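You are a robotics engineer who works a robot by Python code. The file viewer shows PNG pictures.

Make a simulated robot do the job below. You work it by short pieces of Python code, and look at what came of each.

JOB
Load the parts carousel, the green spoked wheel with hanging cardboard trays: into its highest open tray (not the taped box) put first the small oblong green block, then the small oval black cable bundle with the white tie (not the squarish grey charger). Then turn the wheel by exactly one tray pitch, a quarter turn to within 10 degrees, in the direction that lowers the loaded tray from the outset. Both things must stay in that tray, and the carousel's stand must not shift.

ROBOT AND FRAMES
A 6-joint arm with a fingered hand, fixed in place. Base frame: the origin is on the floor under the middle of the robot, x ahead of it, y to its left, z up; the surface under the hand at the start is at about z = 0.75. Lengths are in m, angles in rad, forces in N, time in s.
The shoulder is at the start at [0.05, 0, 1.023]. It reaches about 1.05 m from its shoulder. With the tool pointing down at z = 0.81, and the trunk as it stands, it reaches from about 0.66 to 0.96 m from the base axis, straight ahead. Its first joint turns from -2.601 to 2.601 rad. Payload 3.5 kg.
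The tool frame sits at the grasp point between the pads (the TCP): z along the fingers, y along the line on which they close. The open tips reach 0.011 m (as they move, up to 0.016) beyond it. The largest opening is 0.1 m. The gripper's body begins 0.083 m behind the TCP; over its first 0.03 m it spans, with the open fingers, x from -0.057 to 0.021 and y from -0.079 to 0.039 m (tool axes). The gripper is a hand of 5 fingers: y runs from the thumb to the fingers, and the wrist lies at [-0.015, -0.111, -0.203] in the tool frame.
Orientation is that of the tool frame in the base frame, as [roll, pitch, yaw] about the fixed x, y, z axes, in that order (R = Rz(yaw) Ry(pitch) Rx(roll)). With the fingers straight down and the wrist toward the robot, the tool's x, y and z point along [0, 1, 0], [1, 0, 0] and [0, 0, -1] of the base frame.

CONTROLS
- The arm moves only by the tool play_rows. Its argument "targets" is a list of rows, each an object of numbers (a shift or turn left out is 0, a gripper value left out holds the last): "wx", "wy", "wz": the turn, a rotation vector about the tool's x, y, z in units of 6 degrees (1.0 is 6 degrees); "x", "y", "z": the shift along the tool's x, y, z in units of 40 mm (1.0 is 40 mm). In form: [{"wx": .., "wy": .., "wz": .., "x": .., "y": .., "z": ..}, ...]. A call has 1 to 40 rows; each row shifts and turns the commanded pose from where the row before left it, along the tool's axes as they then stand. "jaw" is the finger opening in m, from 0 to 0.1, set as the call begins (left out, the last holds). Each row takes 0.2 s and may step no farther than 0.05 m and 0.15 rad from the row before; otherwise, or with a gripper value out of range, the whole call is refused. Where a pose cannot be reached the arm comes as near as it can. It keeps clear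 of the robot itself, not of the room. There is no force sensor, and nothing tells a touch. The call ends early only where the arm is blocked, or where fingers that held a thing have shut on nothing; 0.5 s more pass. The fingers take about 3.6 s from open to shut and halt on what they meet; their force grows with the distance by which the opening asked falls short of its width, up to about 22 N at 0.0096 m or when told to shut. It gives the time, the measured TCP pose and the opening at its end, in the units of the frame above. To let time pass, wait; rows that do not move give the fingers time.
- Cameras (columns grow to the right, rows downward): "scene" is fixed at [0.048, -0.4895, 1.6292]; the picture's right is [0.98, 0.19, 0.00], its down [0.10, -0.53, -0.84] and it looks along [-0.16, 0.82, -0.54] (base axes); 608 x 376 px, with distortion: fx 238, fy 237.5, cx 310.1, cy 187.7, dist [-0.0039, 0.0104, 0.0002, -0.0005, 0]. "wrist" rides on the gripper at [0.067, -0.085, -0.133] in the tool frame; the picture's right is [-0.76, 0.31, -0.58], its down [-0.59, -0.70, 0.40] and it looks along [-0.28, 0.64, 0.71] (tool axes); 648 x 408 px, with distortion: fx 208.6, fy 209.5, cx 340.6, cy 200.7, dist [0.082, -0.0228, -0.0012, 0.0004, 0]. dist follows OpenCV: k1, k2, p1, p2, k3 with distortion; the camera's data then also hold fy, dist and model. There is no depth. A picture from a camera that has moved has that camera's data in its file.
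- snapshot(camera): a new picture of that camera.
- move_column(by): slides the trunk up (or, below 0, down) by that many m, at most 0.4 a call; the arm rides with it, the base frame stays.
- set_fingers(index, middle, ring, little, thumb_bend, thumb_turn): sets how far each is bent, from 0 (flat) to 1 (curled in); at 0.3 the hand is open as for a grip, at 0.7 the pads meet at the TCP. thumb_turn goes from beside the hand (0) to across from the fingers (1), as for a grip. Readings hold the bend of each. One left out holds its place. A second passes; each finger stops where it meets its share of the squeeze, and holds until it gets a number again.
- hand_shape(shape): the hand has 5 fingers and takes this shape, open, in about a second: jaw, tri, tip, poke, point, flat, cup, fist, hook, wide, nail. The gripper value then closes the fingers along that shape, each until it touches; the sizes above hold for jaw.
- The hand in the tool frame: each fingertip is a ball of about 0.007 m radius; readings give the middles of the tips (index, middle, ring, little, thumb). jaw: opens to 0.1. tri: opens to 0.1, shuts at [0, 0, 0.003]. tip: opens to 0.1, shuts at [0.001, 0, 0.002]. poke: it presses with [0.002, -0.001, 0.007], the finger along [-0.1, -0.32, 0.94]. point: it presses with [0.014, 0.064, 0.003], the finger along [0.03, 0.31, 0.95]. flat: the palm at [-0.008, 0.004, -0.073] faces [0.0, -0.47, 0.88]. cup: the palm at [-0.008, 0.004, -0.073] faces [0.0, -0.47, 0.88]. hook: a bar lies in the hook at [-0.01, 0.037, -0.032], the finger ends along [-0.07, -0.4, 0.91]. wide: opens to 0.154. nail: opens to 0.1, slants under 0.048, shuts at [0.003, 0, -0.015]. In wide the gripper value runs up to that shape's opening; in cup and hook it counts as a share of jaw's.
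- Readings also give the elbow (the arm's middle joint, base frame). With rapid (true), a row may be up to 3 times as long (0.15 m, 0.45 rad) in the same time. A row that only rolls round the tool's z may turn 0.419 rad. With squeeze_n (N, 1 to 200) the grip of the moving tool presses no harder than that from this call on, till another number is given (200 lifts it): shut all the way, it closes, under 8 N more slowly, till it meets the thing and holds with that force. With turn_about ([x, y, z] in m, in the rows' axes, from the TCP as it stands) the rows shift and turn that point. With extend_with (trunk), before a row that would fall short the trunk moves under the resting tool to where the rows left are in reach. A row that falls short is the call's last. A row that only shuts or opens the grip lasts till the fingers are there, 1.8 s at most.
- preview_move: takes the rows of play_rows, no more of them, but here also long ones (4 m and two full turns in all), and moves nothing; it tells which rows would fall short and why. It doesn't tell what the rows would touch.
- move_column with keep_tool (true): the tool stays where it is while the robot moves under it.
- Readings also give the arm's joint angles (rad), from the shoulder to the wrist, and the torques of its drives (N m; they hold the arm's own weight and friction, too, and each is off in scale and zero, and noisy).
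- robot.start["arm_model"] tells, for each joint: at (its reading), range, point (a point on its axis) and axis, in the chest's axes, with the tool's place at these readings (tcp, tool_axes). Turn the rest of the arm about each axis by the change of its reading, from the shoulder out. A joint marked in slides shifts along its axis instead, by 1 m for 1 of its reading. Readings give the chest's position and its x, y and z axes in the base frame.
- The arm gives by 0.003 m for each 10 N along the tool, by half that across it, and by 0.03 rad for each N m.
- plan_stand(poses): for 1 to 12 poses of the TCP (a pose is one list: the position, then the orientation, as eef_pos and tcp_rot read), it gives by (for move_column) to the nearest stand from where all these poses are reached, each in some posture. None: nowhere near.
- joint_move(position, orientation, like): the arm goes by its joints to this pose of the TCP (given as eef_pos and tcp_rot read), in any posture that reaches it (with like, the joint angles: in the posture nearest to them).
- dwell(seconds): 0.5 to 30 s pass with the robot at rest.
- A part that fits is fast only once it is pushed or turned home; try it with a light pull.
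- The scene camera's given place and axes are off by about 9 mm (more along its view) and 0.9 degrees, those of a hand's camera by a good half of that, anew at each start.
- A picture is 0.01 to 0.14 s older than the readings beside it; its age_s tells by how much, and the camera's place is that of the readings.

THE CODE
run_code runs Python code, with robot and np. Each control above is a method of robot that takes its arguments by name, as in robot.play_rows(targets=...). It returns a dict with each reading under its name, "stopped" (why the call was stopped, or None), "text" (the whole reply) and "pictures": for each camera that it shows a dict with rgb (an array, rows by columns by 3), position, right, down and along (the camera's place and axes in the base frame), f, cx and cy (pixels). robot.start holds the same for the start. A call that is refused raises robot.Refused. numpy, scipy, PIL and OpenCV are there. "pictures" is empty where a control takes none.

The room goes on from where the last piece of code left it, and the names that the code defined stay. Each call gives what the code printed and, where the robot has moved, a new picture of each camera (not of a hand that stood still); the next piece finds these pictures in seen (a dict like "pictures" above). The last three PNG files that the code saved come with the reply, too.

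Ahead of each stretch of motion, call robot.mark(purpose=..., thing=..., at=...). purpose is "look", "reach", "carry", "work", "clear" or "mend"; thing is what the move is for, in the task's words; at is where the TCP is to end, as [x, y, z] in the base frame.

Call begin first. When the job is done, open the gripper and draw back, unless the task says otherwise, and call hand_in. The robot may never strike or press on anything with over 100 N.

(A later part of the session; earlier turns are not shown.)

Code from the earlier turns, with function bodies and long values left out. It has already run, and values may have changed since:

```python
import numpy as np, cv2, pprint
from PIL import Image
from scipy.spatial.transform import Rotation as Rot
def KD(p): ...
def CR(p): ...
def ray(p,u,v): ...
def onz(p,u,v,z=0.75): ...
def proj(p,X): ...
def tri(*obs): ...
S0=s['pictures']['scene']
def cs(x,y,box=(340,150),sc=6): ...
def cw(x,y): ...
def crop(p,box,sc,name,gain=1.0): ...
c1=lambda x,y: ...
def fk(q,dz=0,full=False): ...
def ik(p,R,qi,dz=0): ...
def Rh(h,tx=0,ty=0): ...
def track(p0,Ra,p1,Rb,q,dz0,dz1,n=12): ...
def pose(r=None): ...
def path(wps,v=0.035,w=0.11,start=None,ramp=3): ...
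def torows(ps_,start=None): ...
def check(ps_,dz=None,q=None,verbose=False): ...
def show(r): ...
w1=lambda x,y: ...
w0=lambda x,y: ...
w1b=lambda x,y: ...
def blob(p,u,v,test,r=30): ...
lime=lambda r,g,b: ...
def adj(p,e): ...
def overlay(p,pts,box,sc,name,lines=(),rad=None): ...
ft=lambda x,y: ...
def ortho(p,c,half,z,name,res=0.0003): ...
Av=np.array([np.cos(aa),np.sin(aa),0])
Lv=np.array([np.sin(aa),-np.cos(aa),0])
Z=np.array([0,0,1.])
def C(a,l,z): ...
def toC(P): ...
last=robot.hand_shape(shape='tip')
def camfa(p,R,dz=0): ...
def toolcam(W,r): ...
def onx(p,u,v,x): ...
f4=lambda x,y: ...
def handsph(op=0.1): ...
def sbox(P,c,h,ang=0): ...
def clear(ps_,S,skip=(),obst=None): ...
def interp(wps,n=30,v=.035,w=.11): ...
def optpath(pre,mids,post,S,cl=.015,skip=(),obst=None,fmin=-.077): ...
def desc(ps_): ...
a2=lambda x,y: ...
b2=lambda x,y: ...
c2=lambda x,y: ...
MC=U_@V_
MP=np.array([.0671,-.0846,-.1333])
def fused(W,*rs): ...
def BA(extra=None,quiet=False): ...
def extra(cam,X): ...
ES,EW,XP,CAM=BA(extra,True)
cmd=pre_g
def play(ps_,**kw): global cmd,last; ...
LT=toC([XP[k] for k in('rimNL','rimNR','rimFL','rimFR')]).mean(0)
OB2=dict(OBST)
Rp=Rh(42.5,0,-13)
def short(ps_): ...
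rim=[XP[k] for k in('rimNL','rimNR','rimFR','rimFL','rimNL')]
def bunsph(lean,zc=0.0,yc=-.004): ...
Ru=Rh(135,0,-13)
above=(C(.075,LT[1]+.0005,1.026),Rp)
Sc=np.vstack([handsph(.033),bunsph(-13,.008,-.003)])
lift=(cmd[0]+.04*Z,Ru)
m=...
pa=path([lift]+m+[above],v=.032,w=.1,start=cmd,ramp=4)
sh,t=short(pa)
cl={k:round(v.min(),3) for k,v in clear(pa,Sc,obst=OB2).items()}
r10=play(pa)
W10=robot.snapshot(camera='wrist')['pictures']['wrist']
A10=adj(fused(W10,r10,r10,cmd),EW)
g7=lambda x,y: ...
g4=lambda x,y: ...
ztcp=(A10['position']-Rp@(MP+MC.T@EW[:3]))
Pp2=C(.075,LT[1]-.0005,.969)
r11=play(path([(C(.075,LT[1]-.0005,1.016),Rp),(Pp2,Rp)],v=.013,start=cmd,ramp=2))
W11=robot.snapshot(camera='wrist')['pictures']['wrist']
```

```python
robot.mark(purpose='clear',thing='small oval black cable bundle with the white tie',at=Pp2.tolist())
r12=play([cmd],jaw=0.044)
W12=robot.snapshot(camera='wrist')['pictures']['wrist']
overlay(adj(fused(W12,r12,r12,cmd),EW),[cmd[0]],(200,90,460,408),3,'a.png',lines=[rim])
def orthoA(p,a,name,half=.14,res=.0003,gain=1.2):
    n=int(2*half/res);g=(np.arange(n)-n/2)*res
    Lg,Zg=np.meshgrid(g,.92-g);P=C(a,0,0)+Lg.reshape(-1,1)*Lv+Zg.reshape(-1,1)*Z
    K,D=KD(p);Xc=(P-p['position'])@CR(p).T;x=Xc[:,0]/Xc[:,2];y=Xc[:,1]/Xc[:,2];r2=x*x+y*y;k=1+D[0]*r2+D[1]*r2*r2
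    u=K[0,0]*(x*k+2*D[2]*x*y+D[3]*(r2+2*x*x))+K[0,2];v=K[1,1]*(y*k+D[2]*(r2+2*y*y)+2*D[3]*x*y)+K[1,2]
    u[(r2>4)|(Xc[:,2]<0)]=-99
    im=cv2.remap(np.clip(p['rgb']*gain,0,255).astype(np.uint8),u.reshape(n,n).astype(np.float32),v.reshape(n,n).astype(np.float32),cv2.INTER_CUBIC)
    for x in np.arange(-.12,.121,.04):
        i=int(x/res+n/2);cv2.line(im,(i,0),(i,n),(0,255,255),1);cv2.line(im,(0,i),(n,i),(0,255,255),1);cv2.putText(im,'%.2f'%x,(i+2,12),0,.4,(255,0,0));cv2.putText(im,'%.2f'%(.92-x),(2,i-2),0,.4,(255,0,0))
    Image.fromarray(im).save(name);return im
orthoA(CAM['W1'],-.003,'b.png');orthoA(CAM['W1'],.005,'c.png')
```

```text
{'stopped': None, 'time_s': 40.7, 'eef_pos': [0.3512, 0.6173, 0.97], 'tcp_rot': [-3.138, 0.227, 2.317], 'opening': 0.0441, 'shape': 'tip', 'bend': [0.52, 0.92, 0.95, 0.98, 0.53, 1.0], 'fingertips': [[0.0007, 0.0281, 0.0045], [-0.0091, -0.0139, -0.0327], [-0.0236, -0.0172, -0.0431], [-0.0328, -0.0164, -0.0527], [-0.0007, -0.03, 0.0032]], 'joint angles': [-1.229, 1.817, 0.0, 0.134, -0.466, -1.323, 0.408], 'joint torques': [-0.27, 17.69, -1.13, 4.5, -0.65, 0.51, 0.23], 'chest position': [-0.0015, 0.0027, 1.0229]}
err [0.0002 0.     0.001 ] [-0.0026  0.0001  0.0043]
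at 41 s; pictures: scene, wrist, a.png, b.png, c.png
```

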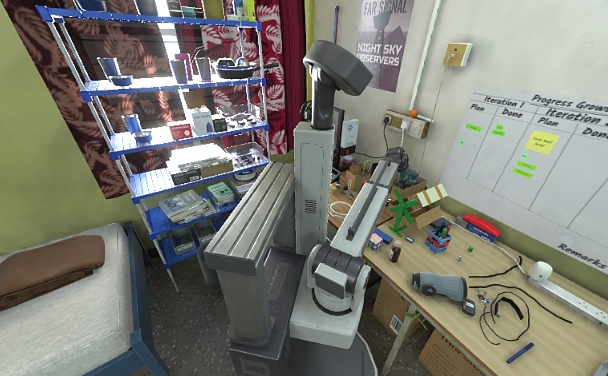

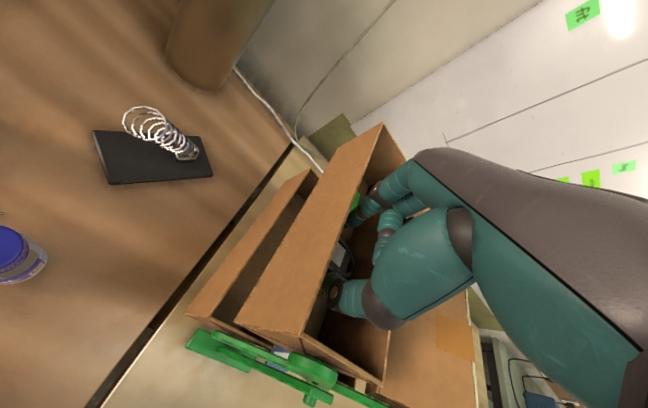

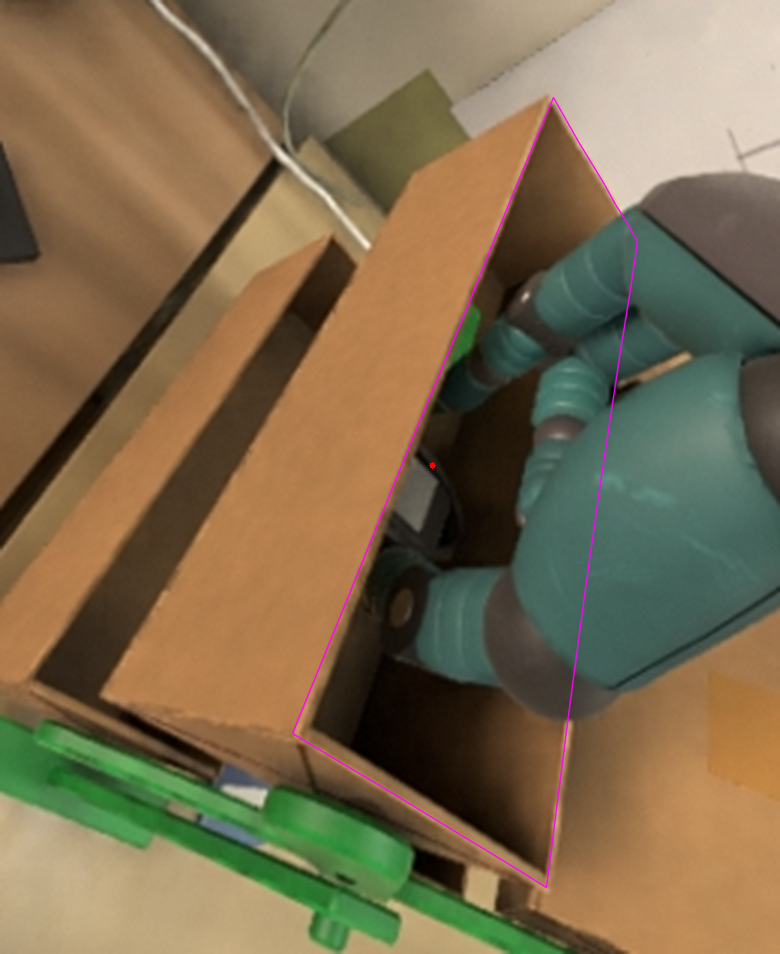

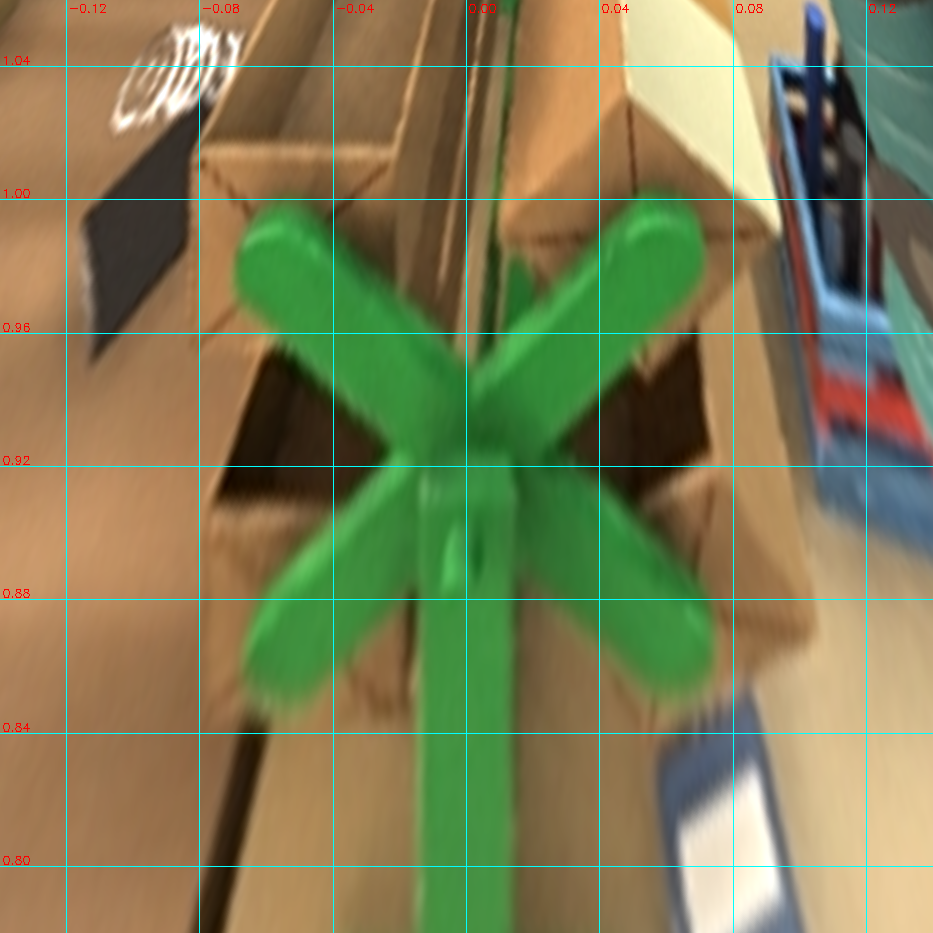

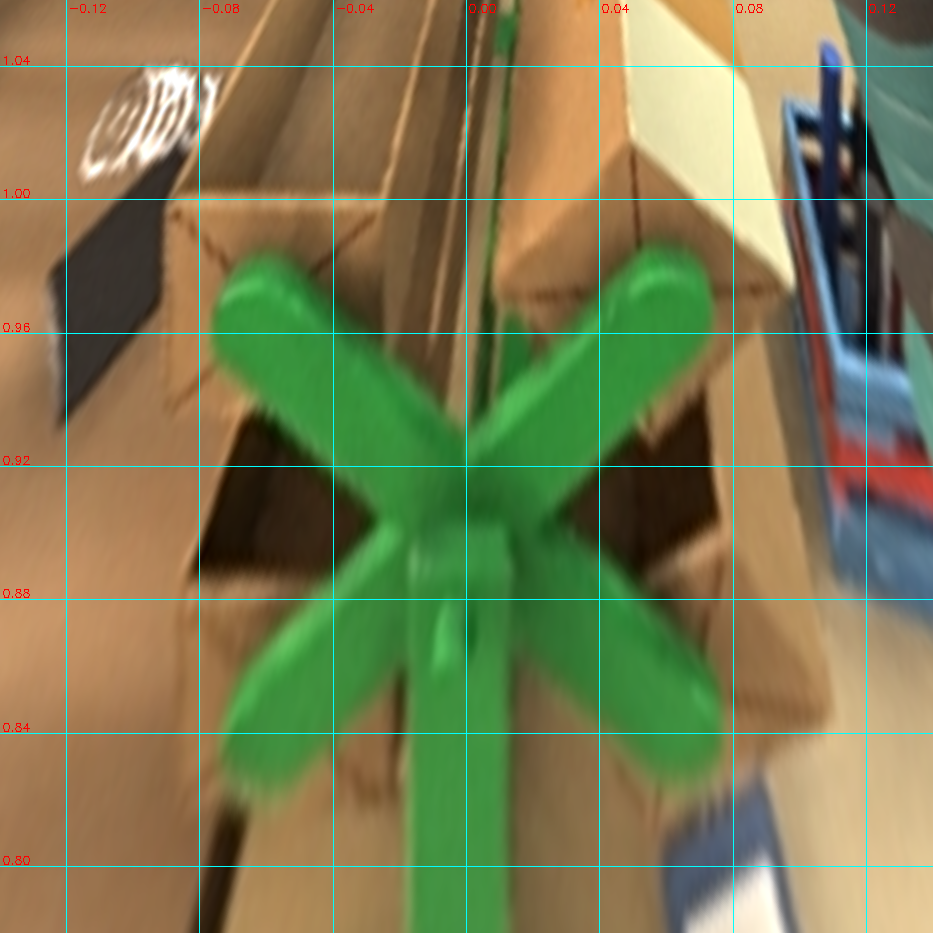

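```python
AXL=np.array([.0005,.9202])
def wheel_obst(d):
    # d: turn in degrees, counter-clockwise as seen from the robot
    c,s_=np.cos(np.radians(d)),np.sin(np.radians(d));M=np.array([[c,-s_],[s_,c]]);rt=lambda l,z:tuple(AXL+M@(np.array([l,z])-AXL))
    O={k:OB2[k] for k in('post','pens','bottle','drill')}
    O['box']=((.1,*rt(.0527,.973)),(.095,.0323,.0323),-43+d);O['btray']=((.1,*rt(.066,.856)),(.094,.0325,.032),32+d)
    O['sp1']=((0,*AXL),(.003,.013,.093),-43.5+d);O['sp2']=((0,*AXL),(.003,.013,.093),46.5+d)
    for k,p in(('top',(-.058,.975)),('left',(-.055,.862))):
        l,z=rt(*p);O[k]=((.1,l,z-.008),(.094,.0325,.032),0)
    O['steel']=((.26,-.27,.87),(.04,.04,.13),0);O['wall']=((.48,0,1.2),(.1,1,1),0)
    return O
def boxpose(d,a,lean,sgn=1,tx=0,r=.092):
    th=np.radians(-43.7+d);rad=-np.sin(th)*Lv+np.cos(th)*Z;tan=-np.cos(th)*Lv-np.sin(th)*Z
    y=sgn*tan;z=-rad*np.cos(np.radians(lean))+Av*np.sin(np.radians(lean));R=np.array([np.cross(y,z),y,z]).T@Rot.from_euler('X',tx,degrees=True).as_matrix()
    return C(a,*AXL)+r*rad-R@np.array([0,-.0007,.003]),R
print('steel bottle',toC(tri((CAM['W0'],82,172),(CAM['W1'],323,42))[0]))
St=handsph(.071);body=[i for i in range(len(St)) if i not in(0,1,21,22)]
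for sgn in(1,-1):
  for a in(.05,.1):
    for lean in(13,25,35,45):
        arc=[boxpose(d,a,lean,sgn) for d in np.linspace(0,93,8)]
        q,_=track(*cmd,*arc[0],np.array(last['joint angles']),0,0,6);qs=[];ms=[]
        for p_,R_ in arc:q,mm=ik(p_,R_,q);qs.append(q);ms.append(mm)
        cl={}
        for d,x in zip(np.linspace(0,93,8),arc):
            for k,v in clear([x],St[body],obst=wheel_obst(d)).items():cl[k]=min(cl.get(k,9),v[0])
        print(sgn,a,lean,'margin %.3f cam %.3f'%(min(ms),min(camfa(*x)[0] for x in arc)),qs[0][4:].round(2),qs[3][4:].round(2),qs[-1][4:].round(2),{k:round(float(v),3) for k,v in cl.items() if v<.04},'turn',np.degrees(Rot.from_matrix(cmd[1].T@arc[0][1]).magnitude()).round())
```

```text
steel bottle [[ 0.2821 -0.2793  1.0301]]
1 0.05 13 margin 0.111 cam -0.096 [ 1.42 -1.55 -1.68] [ 0.68 -1.55 -1.43] [-0.27 -1.76 -1.25] {'box': 0.007} turn 98.0
1 0.05 25 margin 0.068 cam -0.087 [ 1.45 -1.38 -1.82] [ 0.66 -1.38 -1.55] [-0.32 -1.61 -1.36] {'box': 0.007, 'sp1': 0.038} turn 94.0
1 0.05 35 margin 0.034 cam -0.076 [ 1.5  -1.24 -1.95] [ 0.66 -1.23 -1.65] [-0.34 -1.47 -1.46] {'box': 0.006, 'sp1': 0.033} turn 92.0
1 0.05 45 margin 0.003 cam -0.062 [ 1.58 -1.09 -2.11] [ 0.69 -1.07 -1.77] [-0.35 -1.32 -1.55] {'box': 0.003, 'sp1': 0.029} turn 91.0
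1 0.1 13 margin 0.070 cam -0.095 [ 1.42 -1.54 -1.68] [ 0.68 -1.54 -1.45] [-0.27 -1.73 -1.28] {'box': 0.007} turn 98.0
1 0.1 25 margin 0.111 cam -0.085 [ 1.45 -1.37 -1.82] [ 0.67 -1.37 -1.57] [-0.31 -1.58 -1.39] {'box': 0.007} turn 94.0
1 0.1 35 margin 0.084 cam -0.074 [ 1.5  -1.22 -1.95] [ 0.68 -1.22 -1.68] [-0.33 -1.44 -1.49] {'box': 0.006} turn 92.0
1 0.1 45 margin 0.053 cam -0.059 [ 1.58 -1.08 -2.11] [ 0.7  -1.06 -1.8 ] [-0.33 -1.29 -1.59] {'box': 0.003} turn 91.0
-1 0.05 13 margin -0.101 cam 0.036 [ 0.08 -1.69  1.87] [-0.65 -1.9   1.92] [-1.51 -2.11  1.75] {'box': 0.002, 'sp1': 0.021} turn 109.0
-1 0.05 25 margin 0.038 cam 0.050 [ 0.01 -1.53  2.02] [-0.72 -1.76  2.06] [-1.55 -1.97  1.87] {'box': -0.005, 'sp1': 0.011} turn 115.0
-1 0.05 35 margin 0.038 cam 0.060 [-0.08 -1.4   2.17] [-0.8  -1.65  2.19] [-1.59 -1.85  1.98] {'box': -0.012, 'sp1': 0.002} turn 121.0
-1 0.05 45 margin 0.012 cam 0.069 [-0.19 -1.28  2.35] [-0.89 -1.54  2.33] [-1.65 -1.73  2.1 ] {'box': -0.012, 'sp1': -0.004} turn 127.0
-1 0.1 13 margin -0.059 cam 0.040 [ 0.08 -1.67  1.85] [-0.64 -1.87  1.9 ] [-1.51 -2.07  1.74] {'box': 0.002} turn 109.0
-1 0.1 25 margin 0.076 cam 0.055 [ 0.01 -1.51  2.01] [-0.71 -1.72  2.04] [-1.55 -1.92  1.87] {'box': -0.005, 'sp1': 0.033} turn 115.0
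-1 0.1 35 margin 0.085 cam 0.065 [-0.07 -1.38  2.15] [-0.79 -1.61  2.17] [-1.59 -1.8   1.98] {'box': -0.015, 'sp1': 0.027} turn 121.0
-1 0.1 45 margin 0.059 cam 0.073 [-0.18 -1.25  2.33] [-0.88 -1.49  2.32] [-1.65 -1.68  2.1 ] {'box': -0.022, 'sp1': 0.012} turn 127.0
at 41 s; pictures: none, as the robot has not moved
```

```python
BP=lambda d,r=.092,a=.085: boxpose(d,a,35,1,0,r)
g0=BP(0);pre_b=BP(0,.128,.075)
out=(cmd[0]+.052*Z-.002*Lv,Rp)
So=handsph(.086)
m=optpath([out],[(C(.07,.035,1.075),Rot.from_matrix([Rp,pre_b[1]]).mean().as_matrix())],[pre_b],So,cl=.018,obst=OB2)
pa=path([out]+m+[pre_b,g0],v=.028,w=.1,start=cmd,ramp=4);desc(pa);check(pa)
arc=[BP(d) for d in np.linspace(0,92,15)[1:]]
sh,t=short(pa+arc);print(t)
cl=clear(pa,So,obst=OB2);print({k:v.round(3) for k,v in cl.items() if v.min()<.04})
```

```text
L 15.658174570583736 {'box': np.float64(0.017), 'btray': np.float64(0.085), 'sp1': np.float64(0.048), 'sp2': np.float64(0.024), 'post': np.float64(0.095), 'pens': np.float64(0.07), 'bottle': np.float64(0.15), 'drill': np.float64(0.18), 'wl': np.float64(0.027), 'wr': np.float64(0.024), 'wn': np.float64(0.018), 'wf': np.float64(0.063)} cam -0.046939233794128614 rad 0.5060711497242465
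[ 0.075  -0.0583  0.9749] 42.5 [  0. -13.   0.]
[ 0.075  -0.0591  0.9869] 42.5 [  0. -13.   0.]
[ 0.075  -0.0597  1.0048] 42.5 [  0. -13.   0.]
[ 0.075  -0.0583  1.0284] 43.0 [ -0.3 -12.9  -0. ]
[ 0.0749 -0.0453  1.0433] 47.6 [ -3.  -12.1   0. ]
[ 0.0747 -0.0325  1.051 ] 52.3 [ -5.9 -11.5   0. ]
[ 0.0746 -0.02    1.0565] 56.9 [ -8.7 -11.2   0. ]
[ 0.0745 -0.0078  1.0607] 61.6 [-11.6 -11.    0. ]
[0.0744 0.0041 1.064 ] 66.2 [-14.5 -11.1  -0. ]
[0.0742 0.0154 1.0664] 71.0 [-17.4 -11.5   0. ]
[0.0741 0.0259 1.0678] 75.8 [-20.3 -12.    0. ]
[0.074  0.0348 1.0678] 80.7 [-23.3 -12.8   0. ]
[0.0739 0.0425 1.0666] 85.7 [-26.2 -13.9   0. ]
[0.0738 0.0497 1.0645] 90.9 [-29.1 -15.4   0. ]
[0.0737 0.0564 1.0617] 96.3 [-31.9 -17.2   0. ]
[0.0737 0.0629 1.0582] 101.9 [-34.5 -19.4  -0. ]
[0.0736 0.069  1.0539] 107.9 [-37. -22.  -0.]
[0.0735 0.075  1.0487] 114.2 [-39.2 -25.   -0. ]
[0.0734 0.0808 1.042 ] 120.8 [-41.2 -28.5   0. ]
[0.0733 0.0865 1.0322] 127.8 [-42.8 -32.3  -0. ]
[0.0735 0.0896 1.0132] 132.5 [-43.7 -35.    0. ]
[0.0783 0.0779 1.0006] 132.5 [-43.7 -35.    0. ]
[0.0816 0.0694 0.9929] 132.5 [-43.7 -35.    0. ]
[0.0833 0.0653 0.989 ] 132.5 [-43.7 -35.    0. ]
rows 24 min margin 0.0261 q end [-0.6091  1.5987  0.      0.0689  1.5001 -1.2287 -1.9491]
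every row is in reach
fingertips at the last pose, as now bent (base frame): [[0.339, 0.644, 0.96], [0.33, 0.635, 1.014], [0.328, 0.645, 1.028], [0.323, 0.655, 1.036], [0.365, 0.616, 1.004]]
{'box': array([0.047, 0.056, 0.064, 0.075, 0.07 , 0.061, 0.051, 0.04 , 0.03 ,
       0.021, 0.018, 0.019, 0.022, 0.025, 0.027, 0.028, 0.028, 0.027,
       0.025, 0.021, 0.017, 0.007, 0.008, 0.004]), 'sp2': array([0.009, 0.01 , 0.015, 0.03 , 0.047, 0.06 , 0.073, 0.085, 0.096,
       0.106, 0.115, 0.121, 0.126, 0.13 , 0.133, 0.136, 0.137, 0.138,
       0.138, 0.137, 0.127, 0.116, 0.109, 0.107]), 'wl': array([0.007, 0.014, 0.02 , 0.033, 0.053, 0.067, 0.078, 0.089, 0.099,
       0.108, 0.116, 0.122, 0.127, 0.131, 0.134, 0.137, 0.14 , 0.143,
       0.145, 0.146, 0.142, 0.127, 0.117, 0.112]), 'wr': array([0.008, 0.019, 0.024, 0.033, 0.034, 0.037, 0.043, 0.052, 0.062,
       0.073, 0.082, 0.087, 0.09 , 0.092, 0.093, 0.095, 0.095, 0.096,
       0.095, 0.093, 0.085, 0.069, 0.057, 0.052]), 'wn': array([0.004, 0.004, 0.008, 0.024, 0.035, 0.04 , 0.046, 0.055, 0.066,
       0.077, 0.088, 0.097, 0.105, 0.113, 0.12 , 0.126, 0.124, 0.122,
       0.119, 0.114, 0.106, 0.096, 0.089, 0.086])}
at 41 s; pictures: scene, wrist
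```

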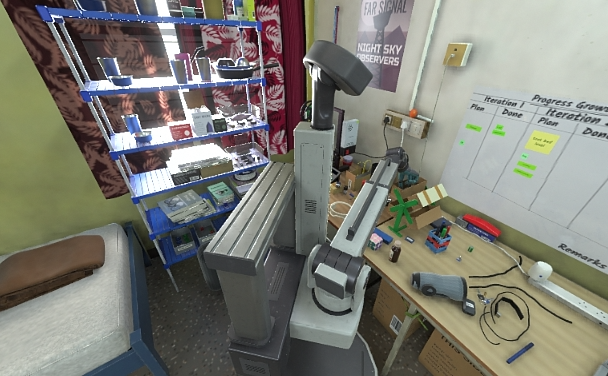

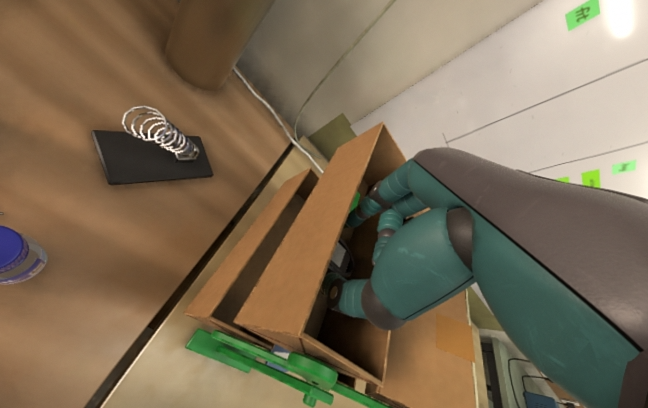

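```python
BP=lambda d,r=.093,a=.085: boxpose(d,a,35,1,0,r)
g0=BP(.7);pre_b=BP(.7,.13,.075)
out=(cmd[0]+.052*Z-.002*Lv+.005*Av,Rp)
pa=path([out]+m+[pre_b,g0],v=.028,w=.1,start=cmd,ramp=4)
sh,t=short(pa);assert not sh
print((sbox(toC(g0[0]+So[:,:3]@g0[1].T),*wheel_obst(.7)['box'])-So[:,3]).round(3))
robot.mark(purpose='reach',thing='the wheel of the parts carousel',at=g0[0].tolist())
r13=play(pa,jaw=0.086)
W13=robot.snapshot(camera='wrist')['pictures']['wrist'];A13=adj(fused(W13,r13,r13,cmd),EW)
def edges(o):
    c,h,ang=o;ca,sa=np.cos(np.radians(ang)),np.sin(np.radians(ang))
    f=lambda i,j,k:C(c[0]+i*h[0],c[1]+ca*j*h[1]-sa*k*h[2],c[2]+sa*j*h[1]+ca*k*h[2]);sq=[(-1,-1),(-1,1),(1,1),(1,-1),(-1,-1)]
    return [[f(i,*x) for x in sq] for i in(-1,1)]+[[f(-1,*x),f(1,*x)] for x in sq[:4]]
O=wheel_obst(.7)
overlay(A13,[],(150,0,648,408),3,'a.png',lines=edges(O['box'])+edges(O['top']))
```

```text
[0.01  0.011 0.008 0.026 0.009 0.007 0.009 0.021 0.02  0.022 0.038 0.035
 0.034 0.063 0.05  0.038 0.074 0.084 0.044 0.058 0.059 0.009 0.007 0.015
 0.039 0.085 0.113 0.067]
{'stopped': None, 'time_s': 45.9, 'eef_pos': [0.4406, 0.529, 0.9903], 'tcp_rot': [2.29, 0.43, -2.844], 'opening': 0.0875, 'shape': 'tip', 'bend': [0.36, 0.91, 0.93, 0.96, 0.34, 0.98], 'fingertips': [[0.0, 0.0492, 0.0006], [-0.0088, -0.0118, -0.0319], [-0.0239, -0.0163, -0.0412], [-0.0331, -0.0165, -0.05], [-0.0002, -0.0514, 0.0027]], 'joint angles': [-0.604, 1.609, 0.0, 0.068, 1.487, -1.237, -1.939], 'joint torques': [-0.36, 17.1, -0.74, -0.39, 1.02, 0.02, 0.35], 'chest position': [-0.001, 0.0022, 1.0229]}
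err [ 0.0005 -0.0033 -0.0002] [ 0.0021 -0.0028 -0.0014]
at 46 s; pictures: scene, wrist, a.png
```

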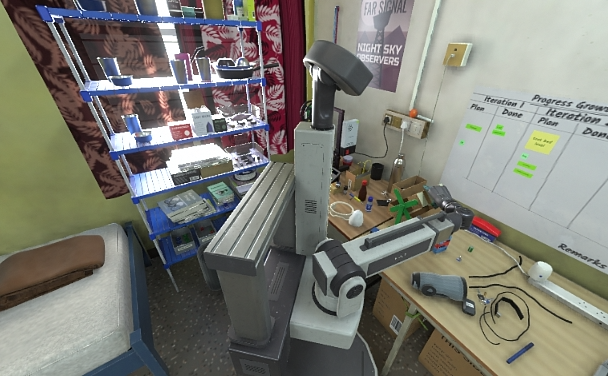

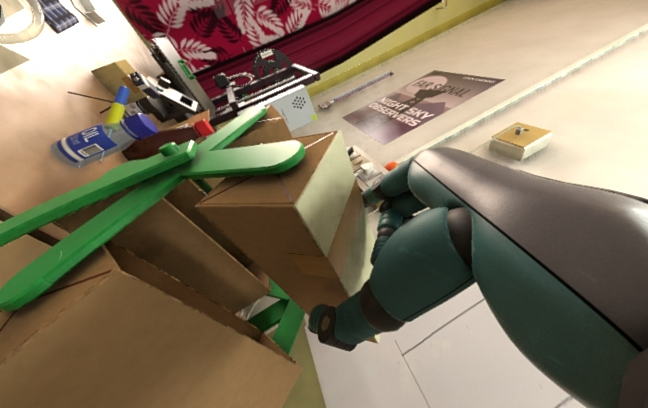

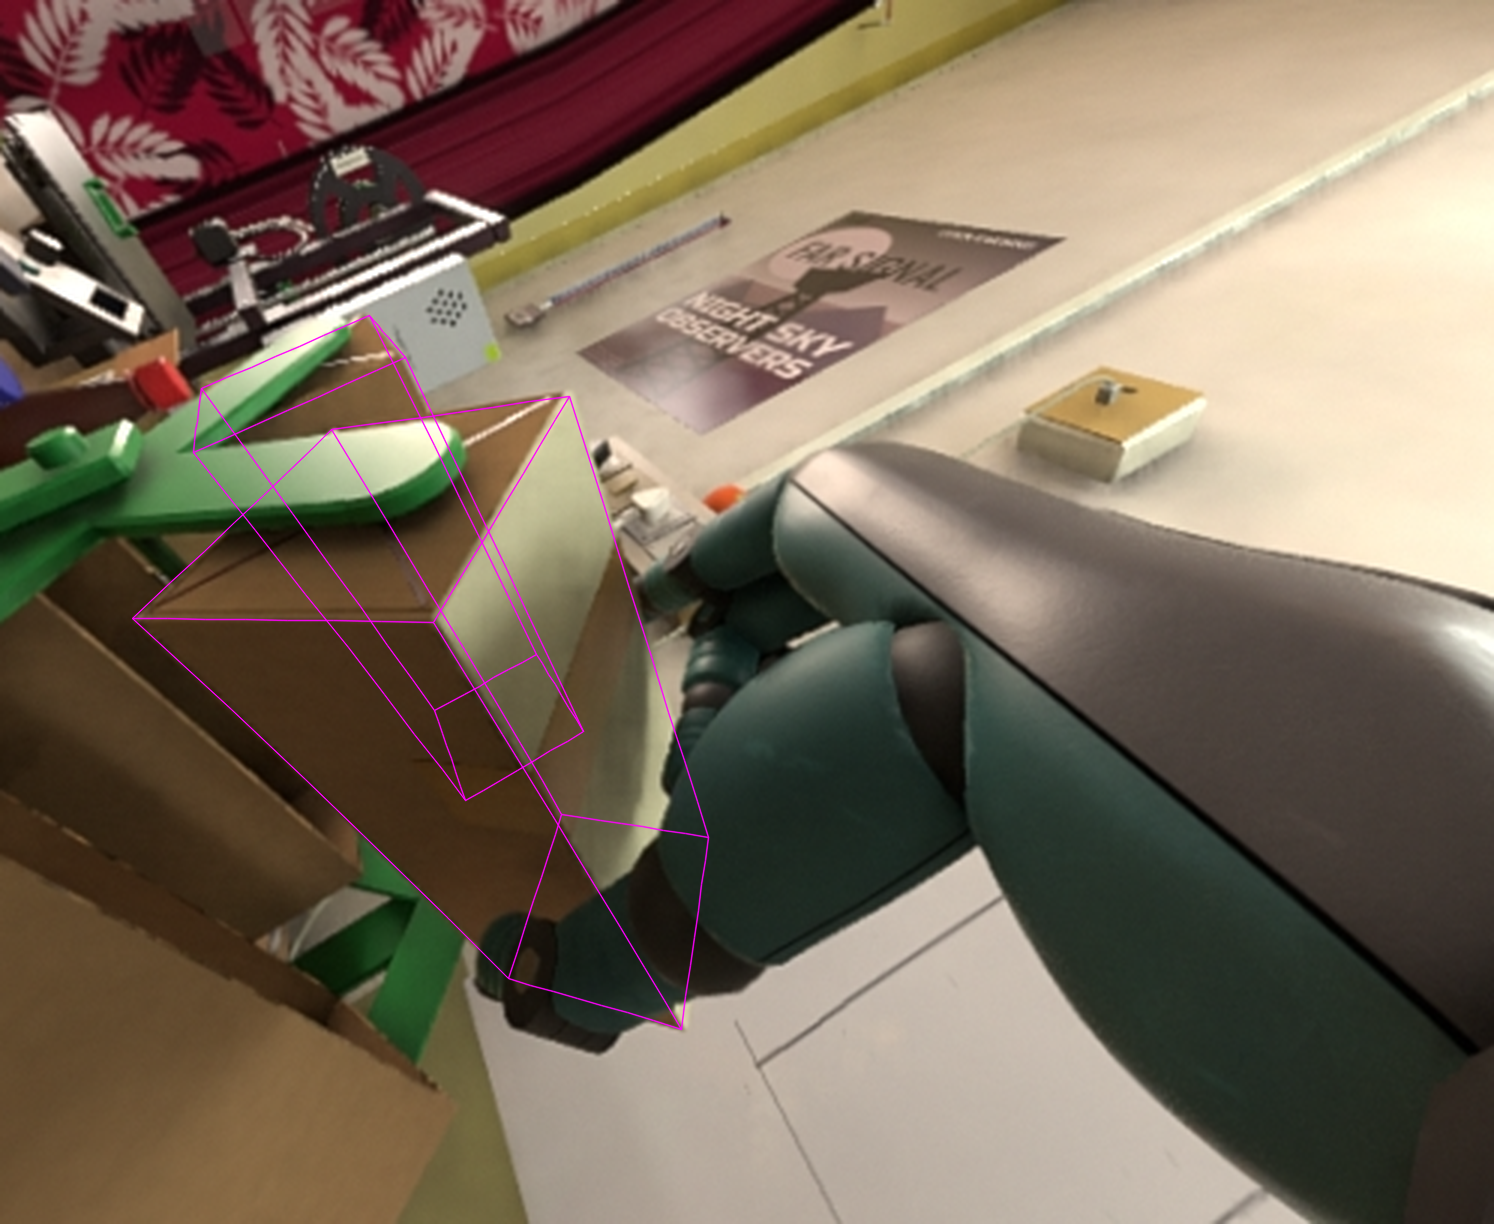

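```python
def arcrows(d0,d1,step=3.2,ramp=3):
    for n in range(1,80):
        prof=np.array([min(1,(i+1)/(ramp+.5),(n-i)/(ramp+.5)) for i in range(n)])
        if prof.sum()*step>=abs(d1-d0):break
    out=[]
    for d in d0+(d1-d0)*np.cumsum(prof)/prof.sum():
        p,R=BP(d);out.append((p+(-.0015*Lv-.0007*Z)*min(1,d/15),R))
    return out
pa=arcrows(.7,32);check(pa);sh,t=short(pa);assert not sh
robot.mark(purpose='work',thing='the wheel of the parts carousel',at=BP(91.5)[0].tolist())
r14=play(pa,jaw=0.068,squeeze_n=4)
W14=robot.snapshot(camera='wrist')['pictures']['wrist'];A14=adj(fused(W14,r14,r14,cmd),EW)
S14=robot.snapshot(camera='scene')['pictures']['scene']
O=wheel_obst(30.5)
overlay(A14,[XP['axle']],(100,0,500,408),3,'a.png',lines=edges(O['box'])[:1]+edges(O['top'])[:1])
overlay(adj(S14,ES),[XP['axle'],XP['footR'],XP['footL']],(370,155,470,255),10,'b.png',lines=edges(O['box'])[:1]+edges(O['top'])[:1]+edges(O['btray'])[:1])
```

```text
rows 13 min margin 0.0687 q end [-0.8002  1.8198  0.      0.0822  0.837  -1.2062 -1.7172]
{'stopped': None, 'time_s': 49.0, 'eef_pos': [0.4079, 0.5661, 1.0147], 'tcp_rot': [2.895, 0.595, -2.545], 'opening': 0.0658, 'shape': 'tip', 'bend': [0.44, 0.93, 0.95, 0.97, 0.42, 1.0], 'fingertips': [[-0.0006, 0.0385, 0.0026], [-0.0096, -0.0119, -0.0353], [-0.0225, -0.0176, -0.043], [-0.0328, -0.0161, -0.0513], [-0.0002, -0.042, 0.0035]], 'joint angles': [-0.796, 1.824, 0.0, 0.08, 0.838, -1.211, -1.712], 'joint torques': [-0.5, 16.01, -0.76, 5.09, 0.97, 0.6, 0.22], 'chest position': [-0.0011, 0.0024, 1.0229]}
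err [-0.0002 -0.0011  0.0016] [-0.0033 -0.0005 -0.0036]
at 49 s; pictures: scene, wrist, a.png, b.png
```

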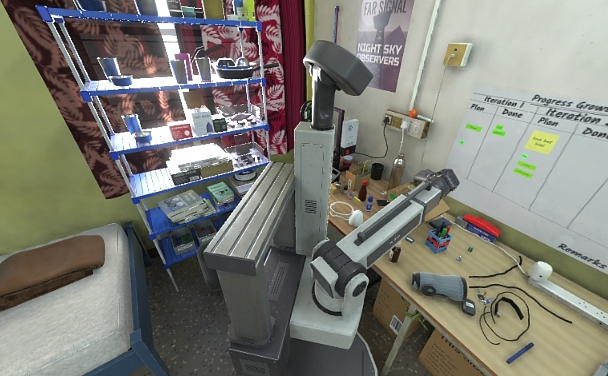

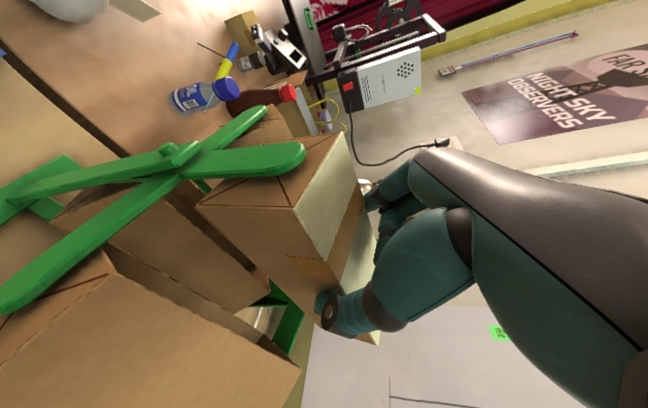

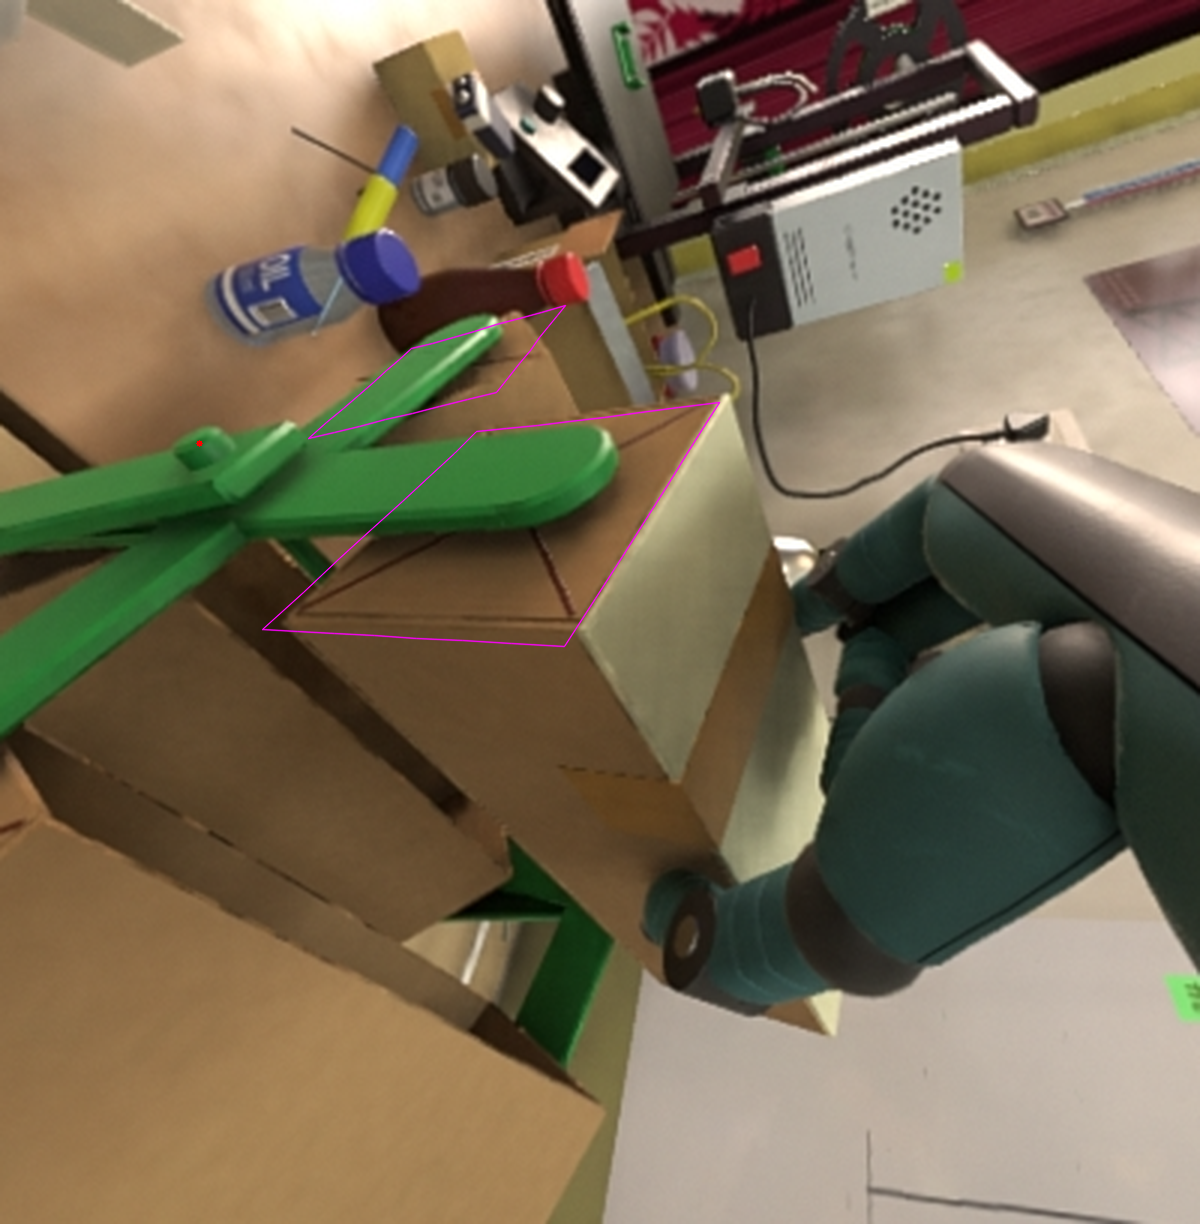

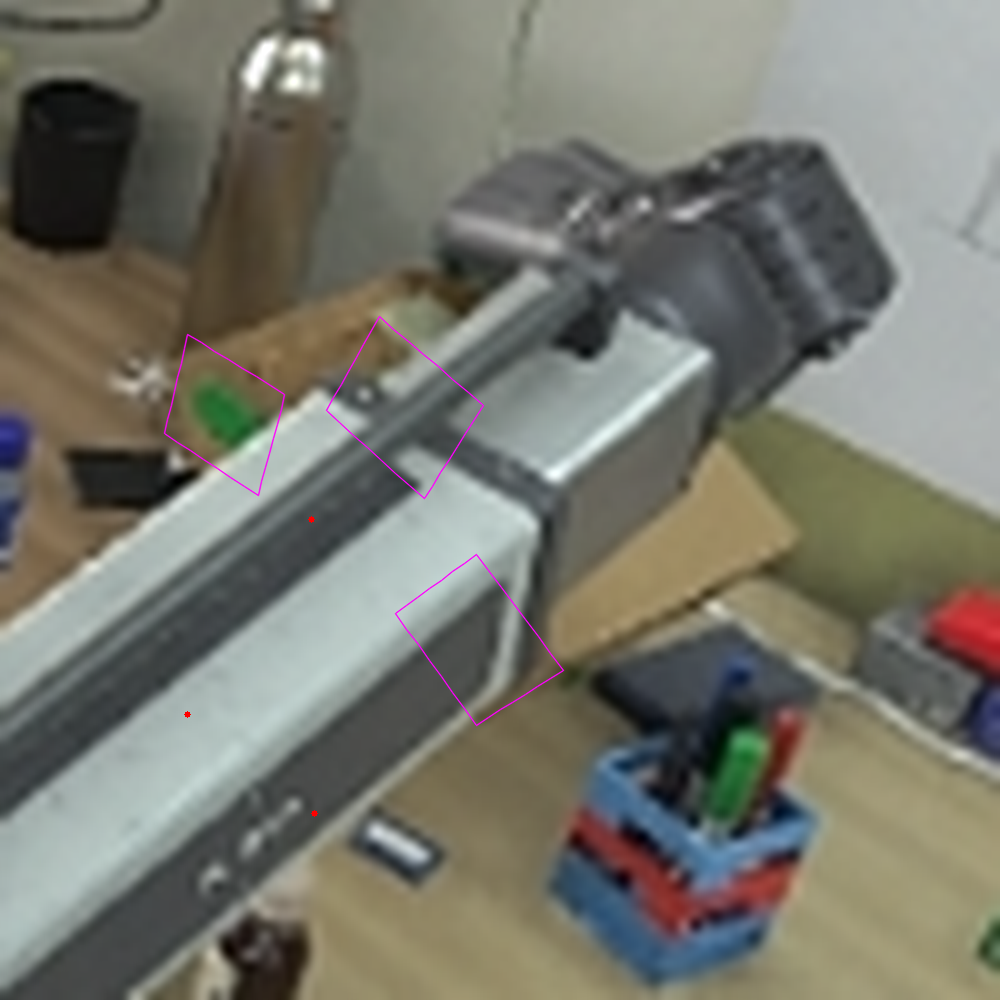

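```python
def pair(ps_,box,sc,name,gain=1.4,vert=False):
    ims=[np.array(Image.fromarray(np.clip(p['rgb']*gain,0,255).astype(np.uint8)).crop(box).resize(((box[2]-box[0])*sc,(box[3]-box[1])*sc),Image.LANCZOS)) for p in ps_]
    Image.fromarray(np.vstack(ims) if vert else np.hstack(ims)).save(name)
pair([W13,W14],(190,90,320,160),10,'a.png',vert=True)
pair([W13,W14],(0,140,330,400),3,'b.png',1.6,vert=True)
pair([S0,S14],(370,155,460,235),9,'c.png',1.2)
```

```text
at 49 s; pictures: a.png, b.png, c.png
```

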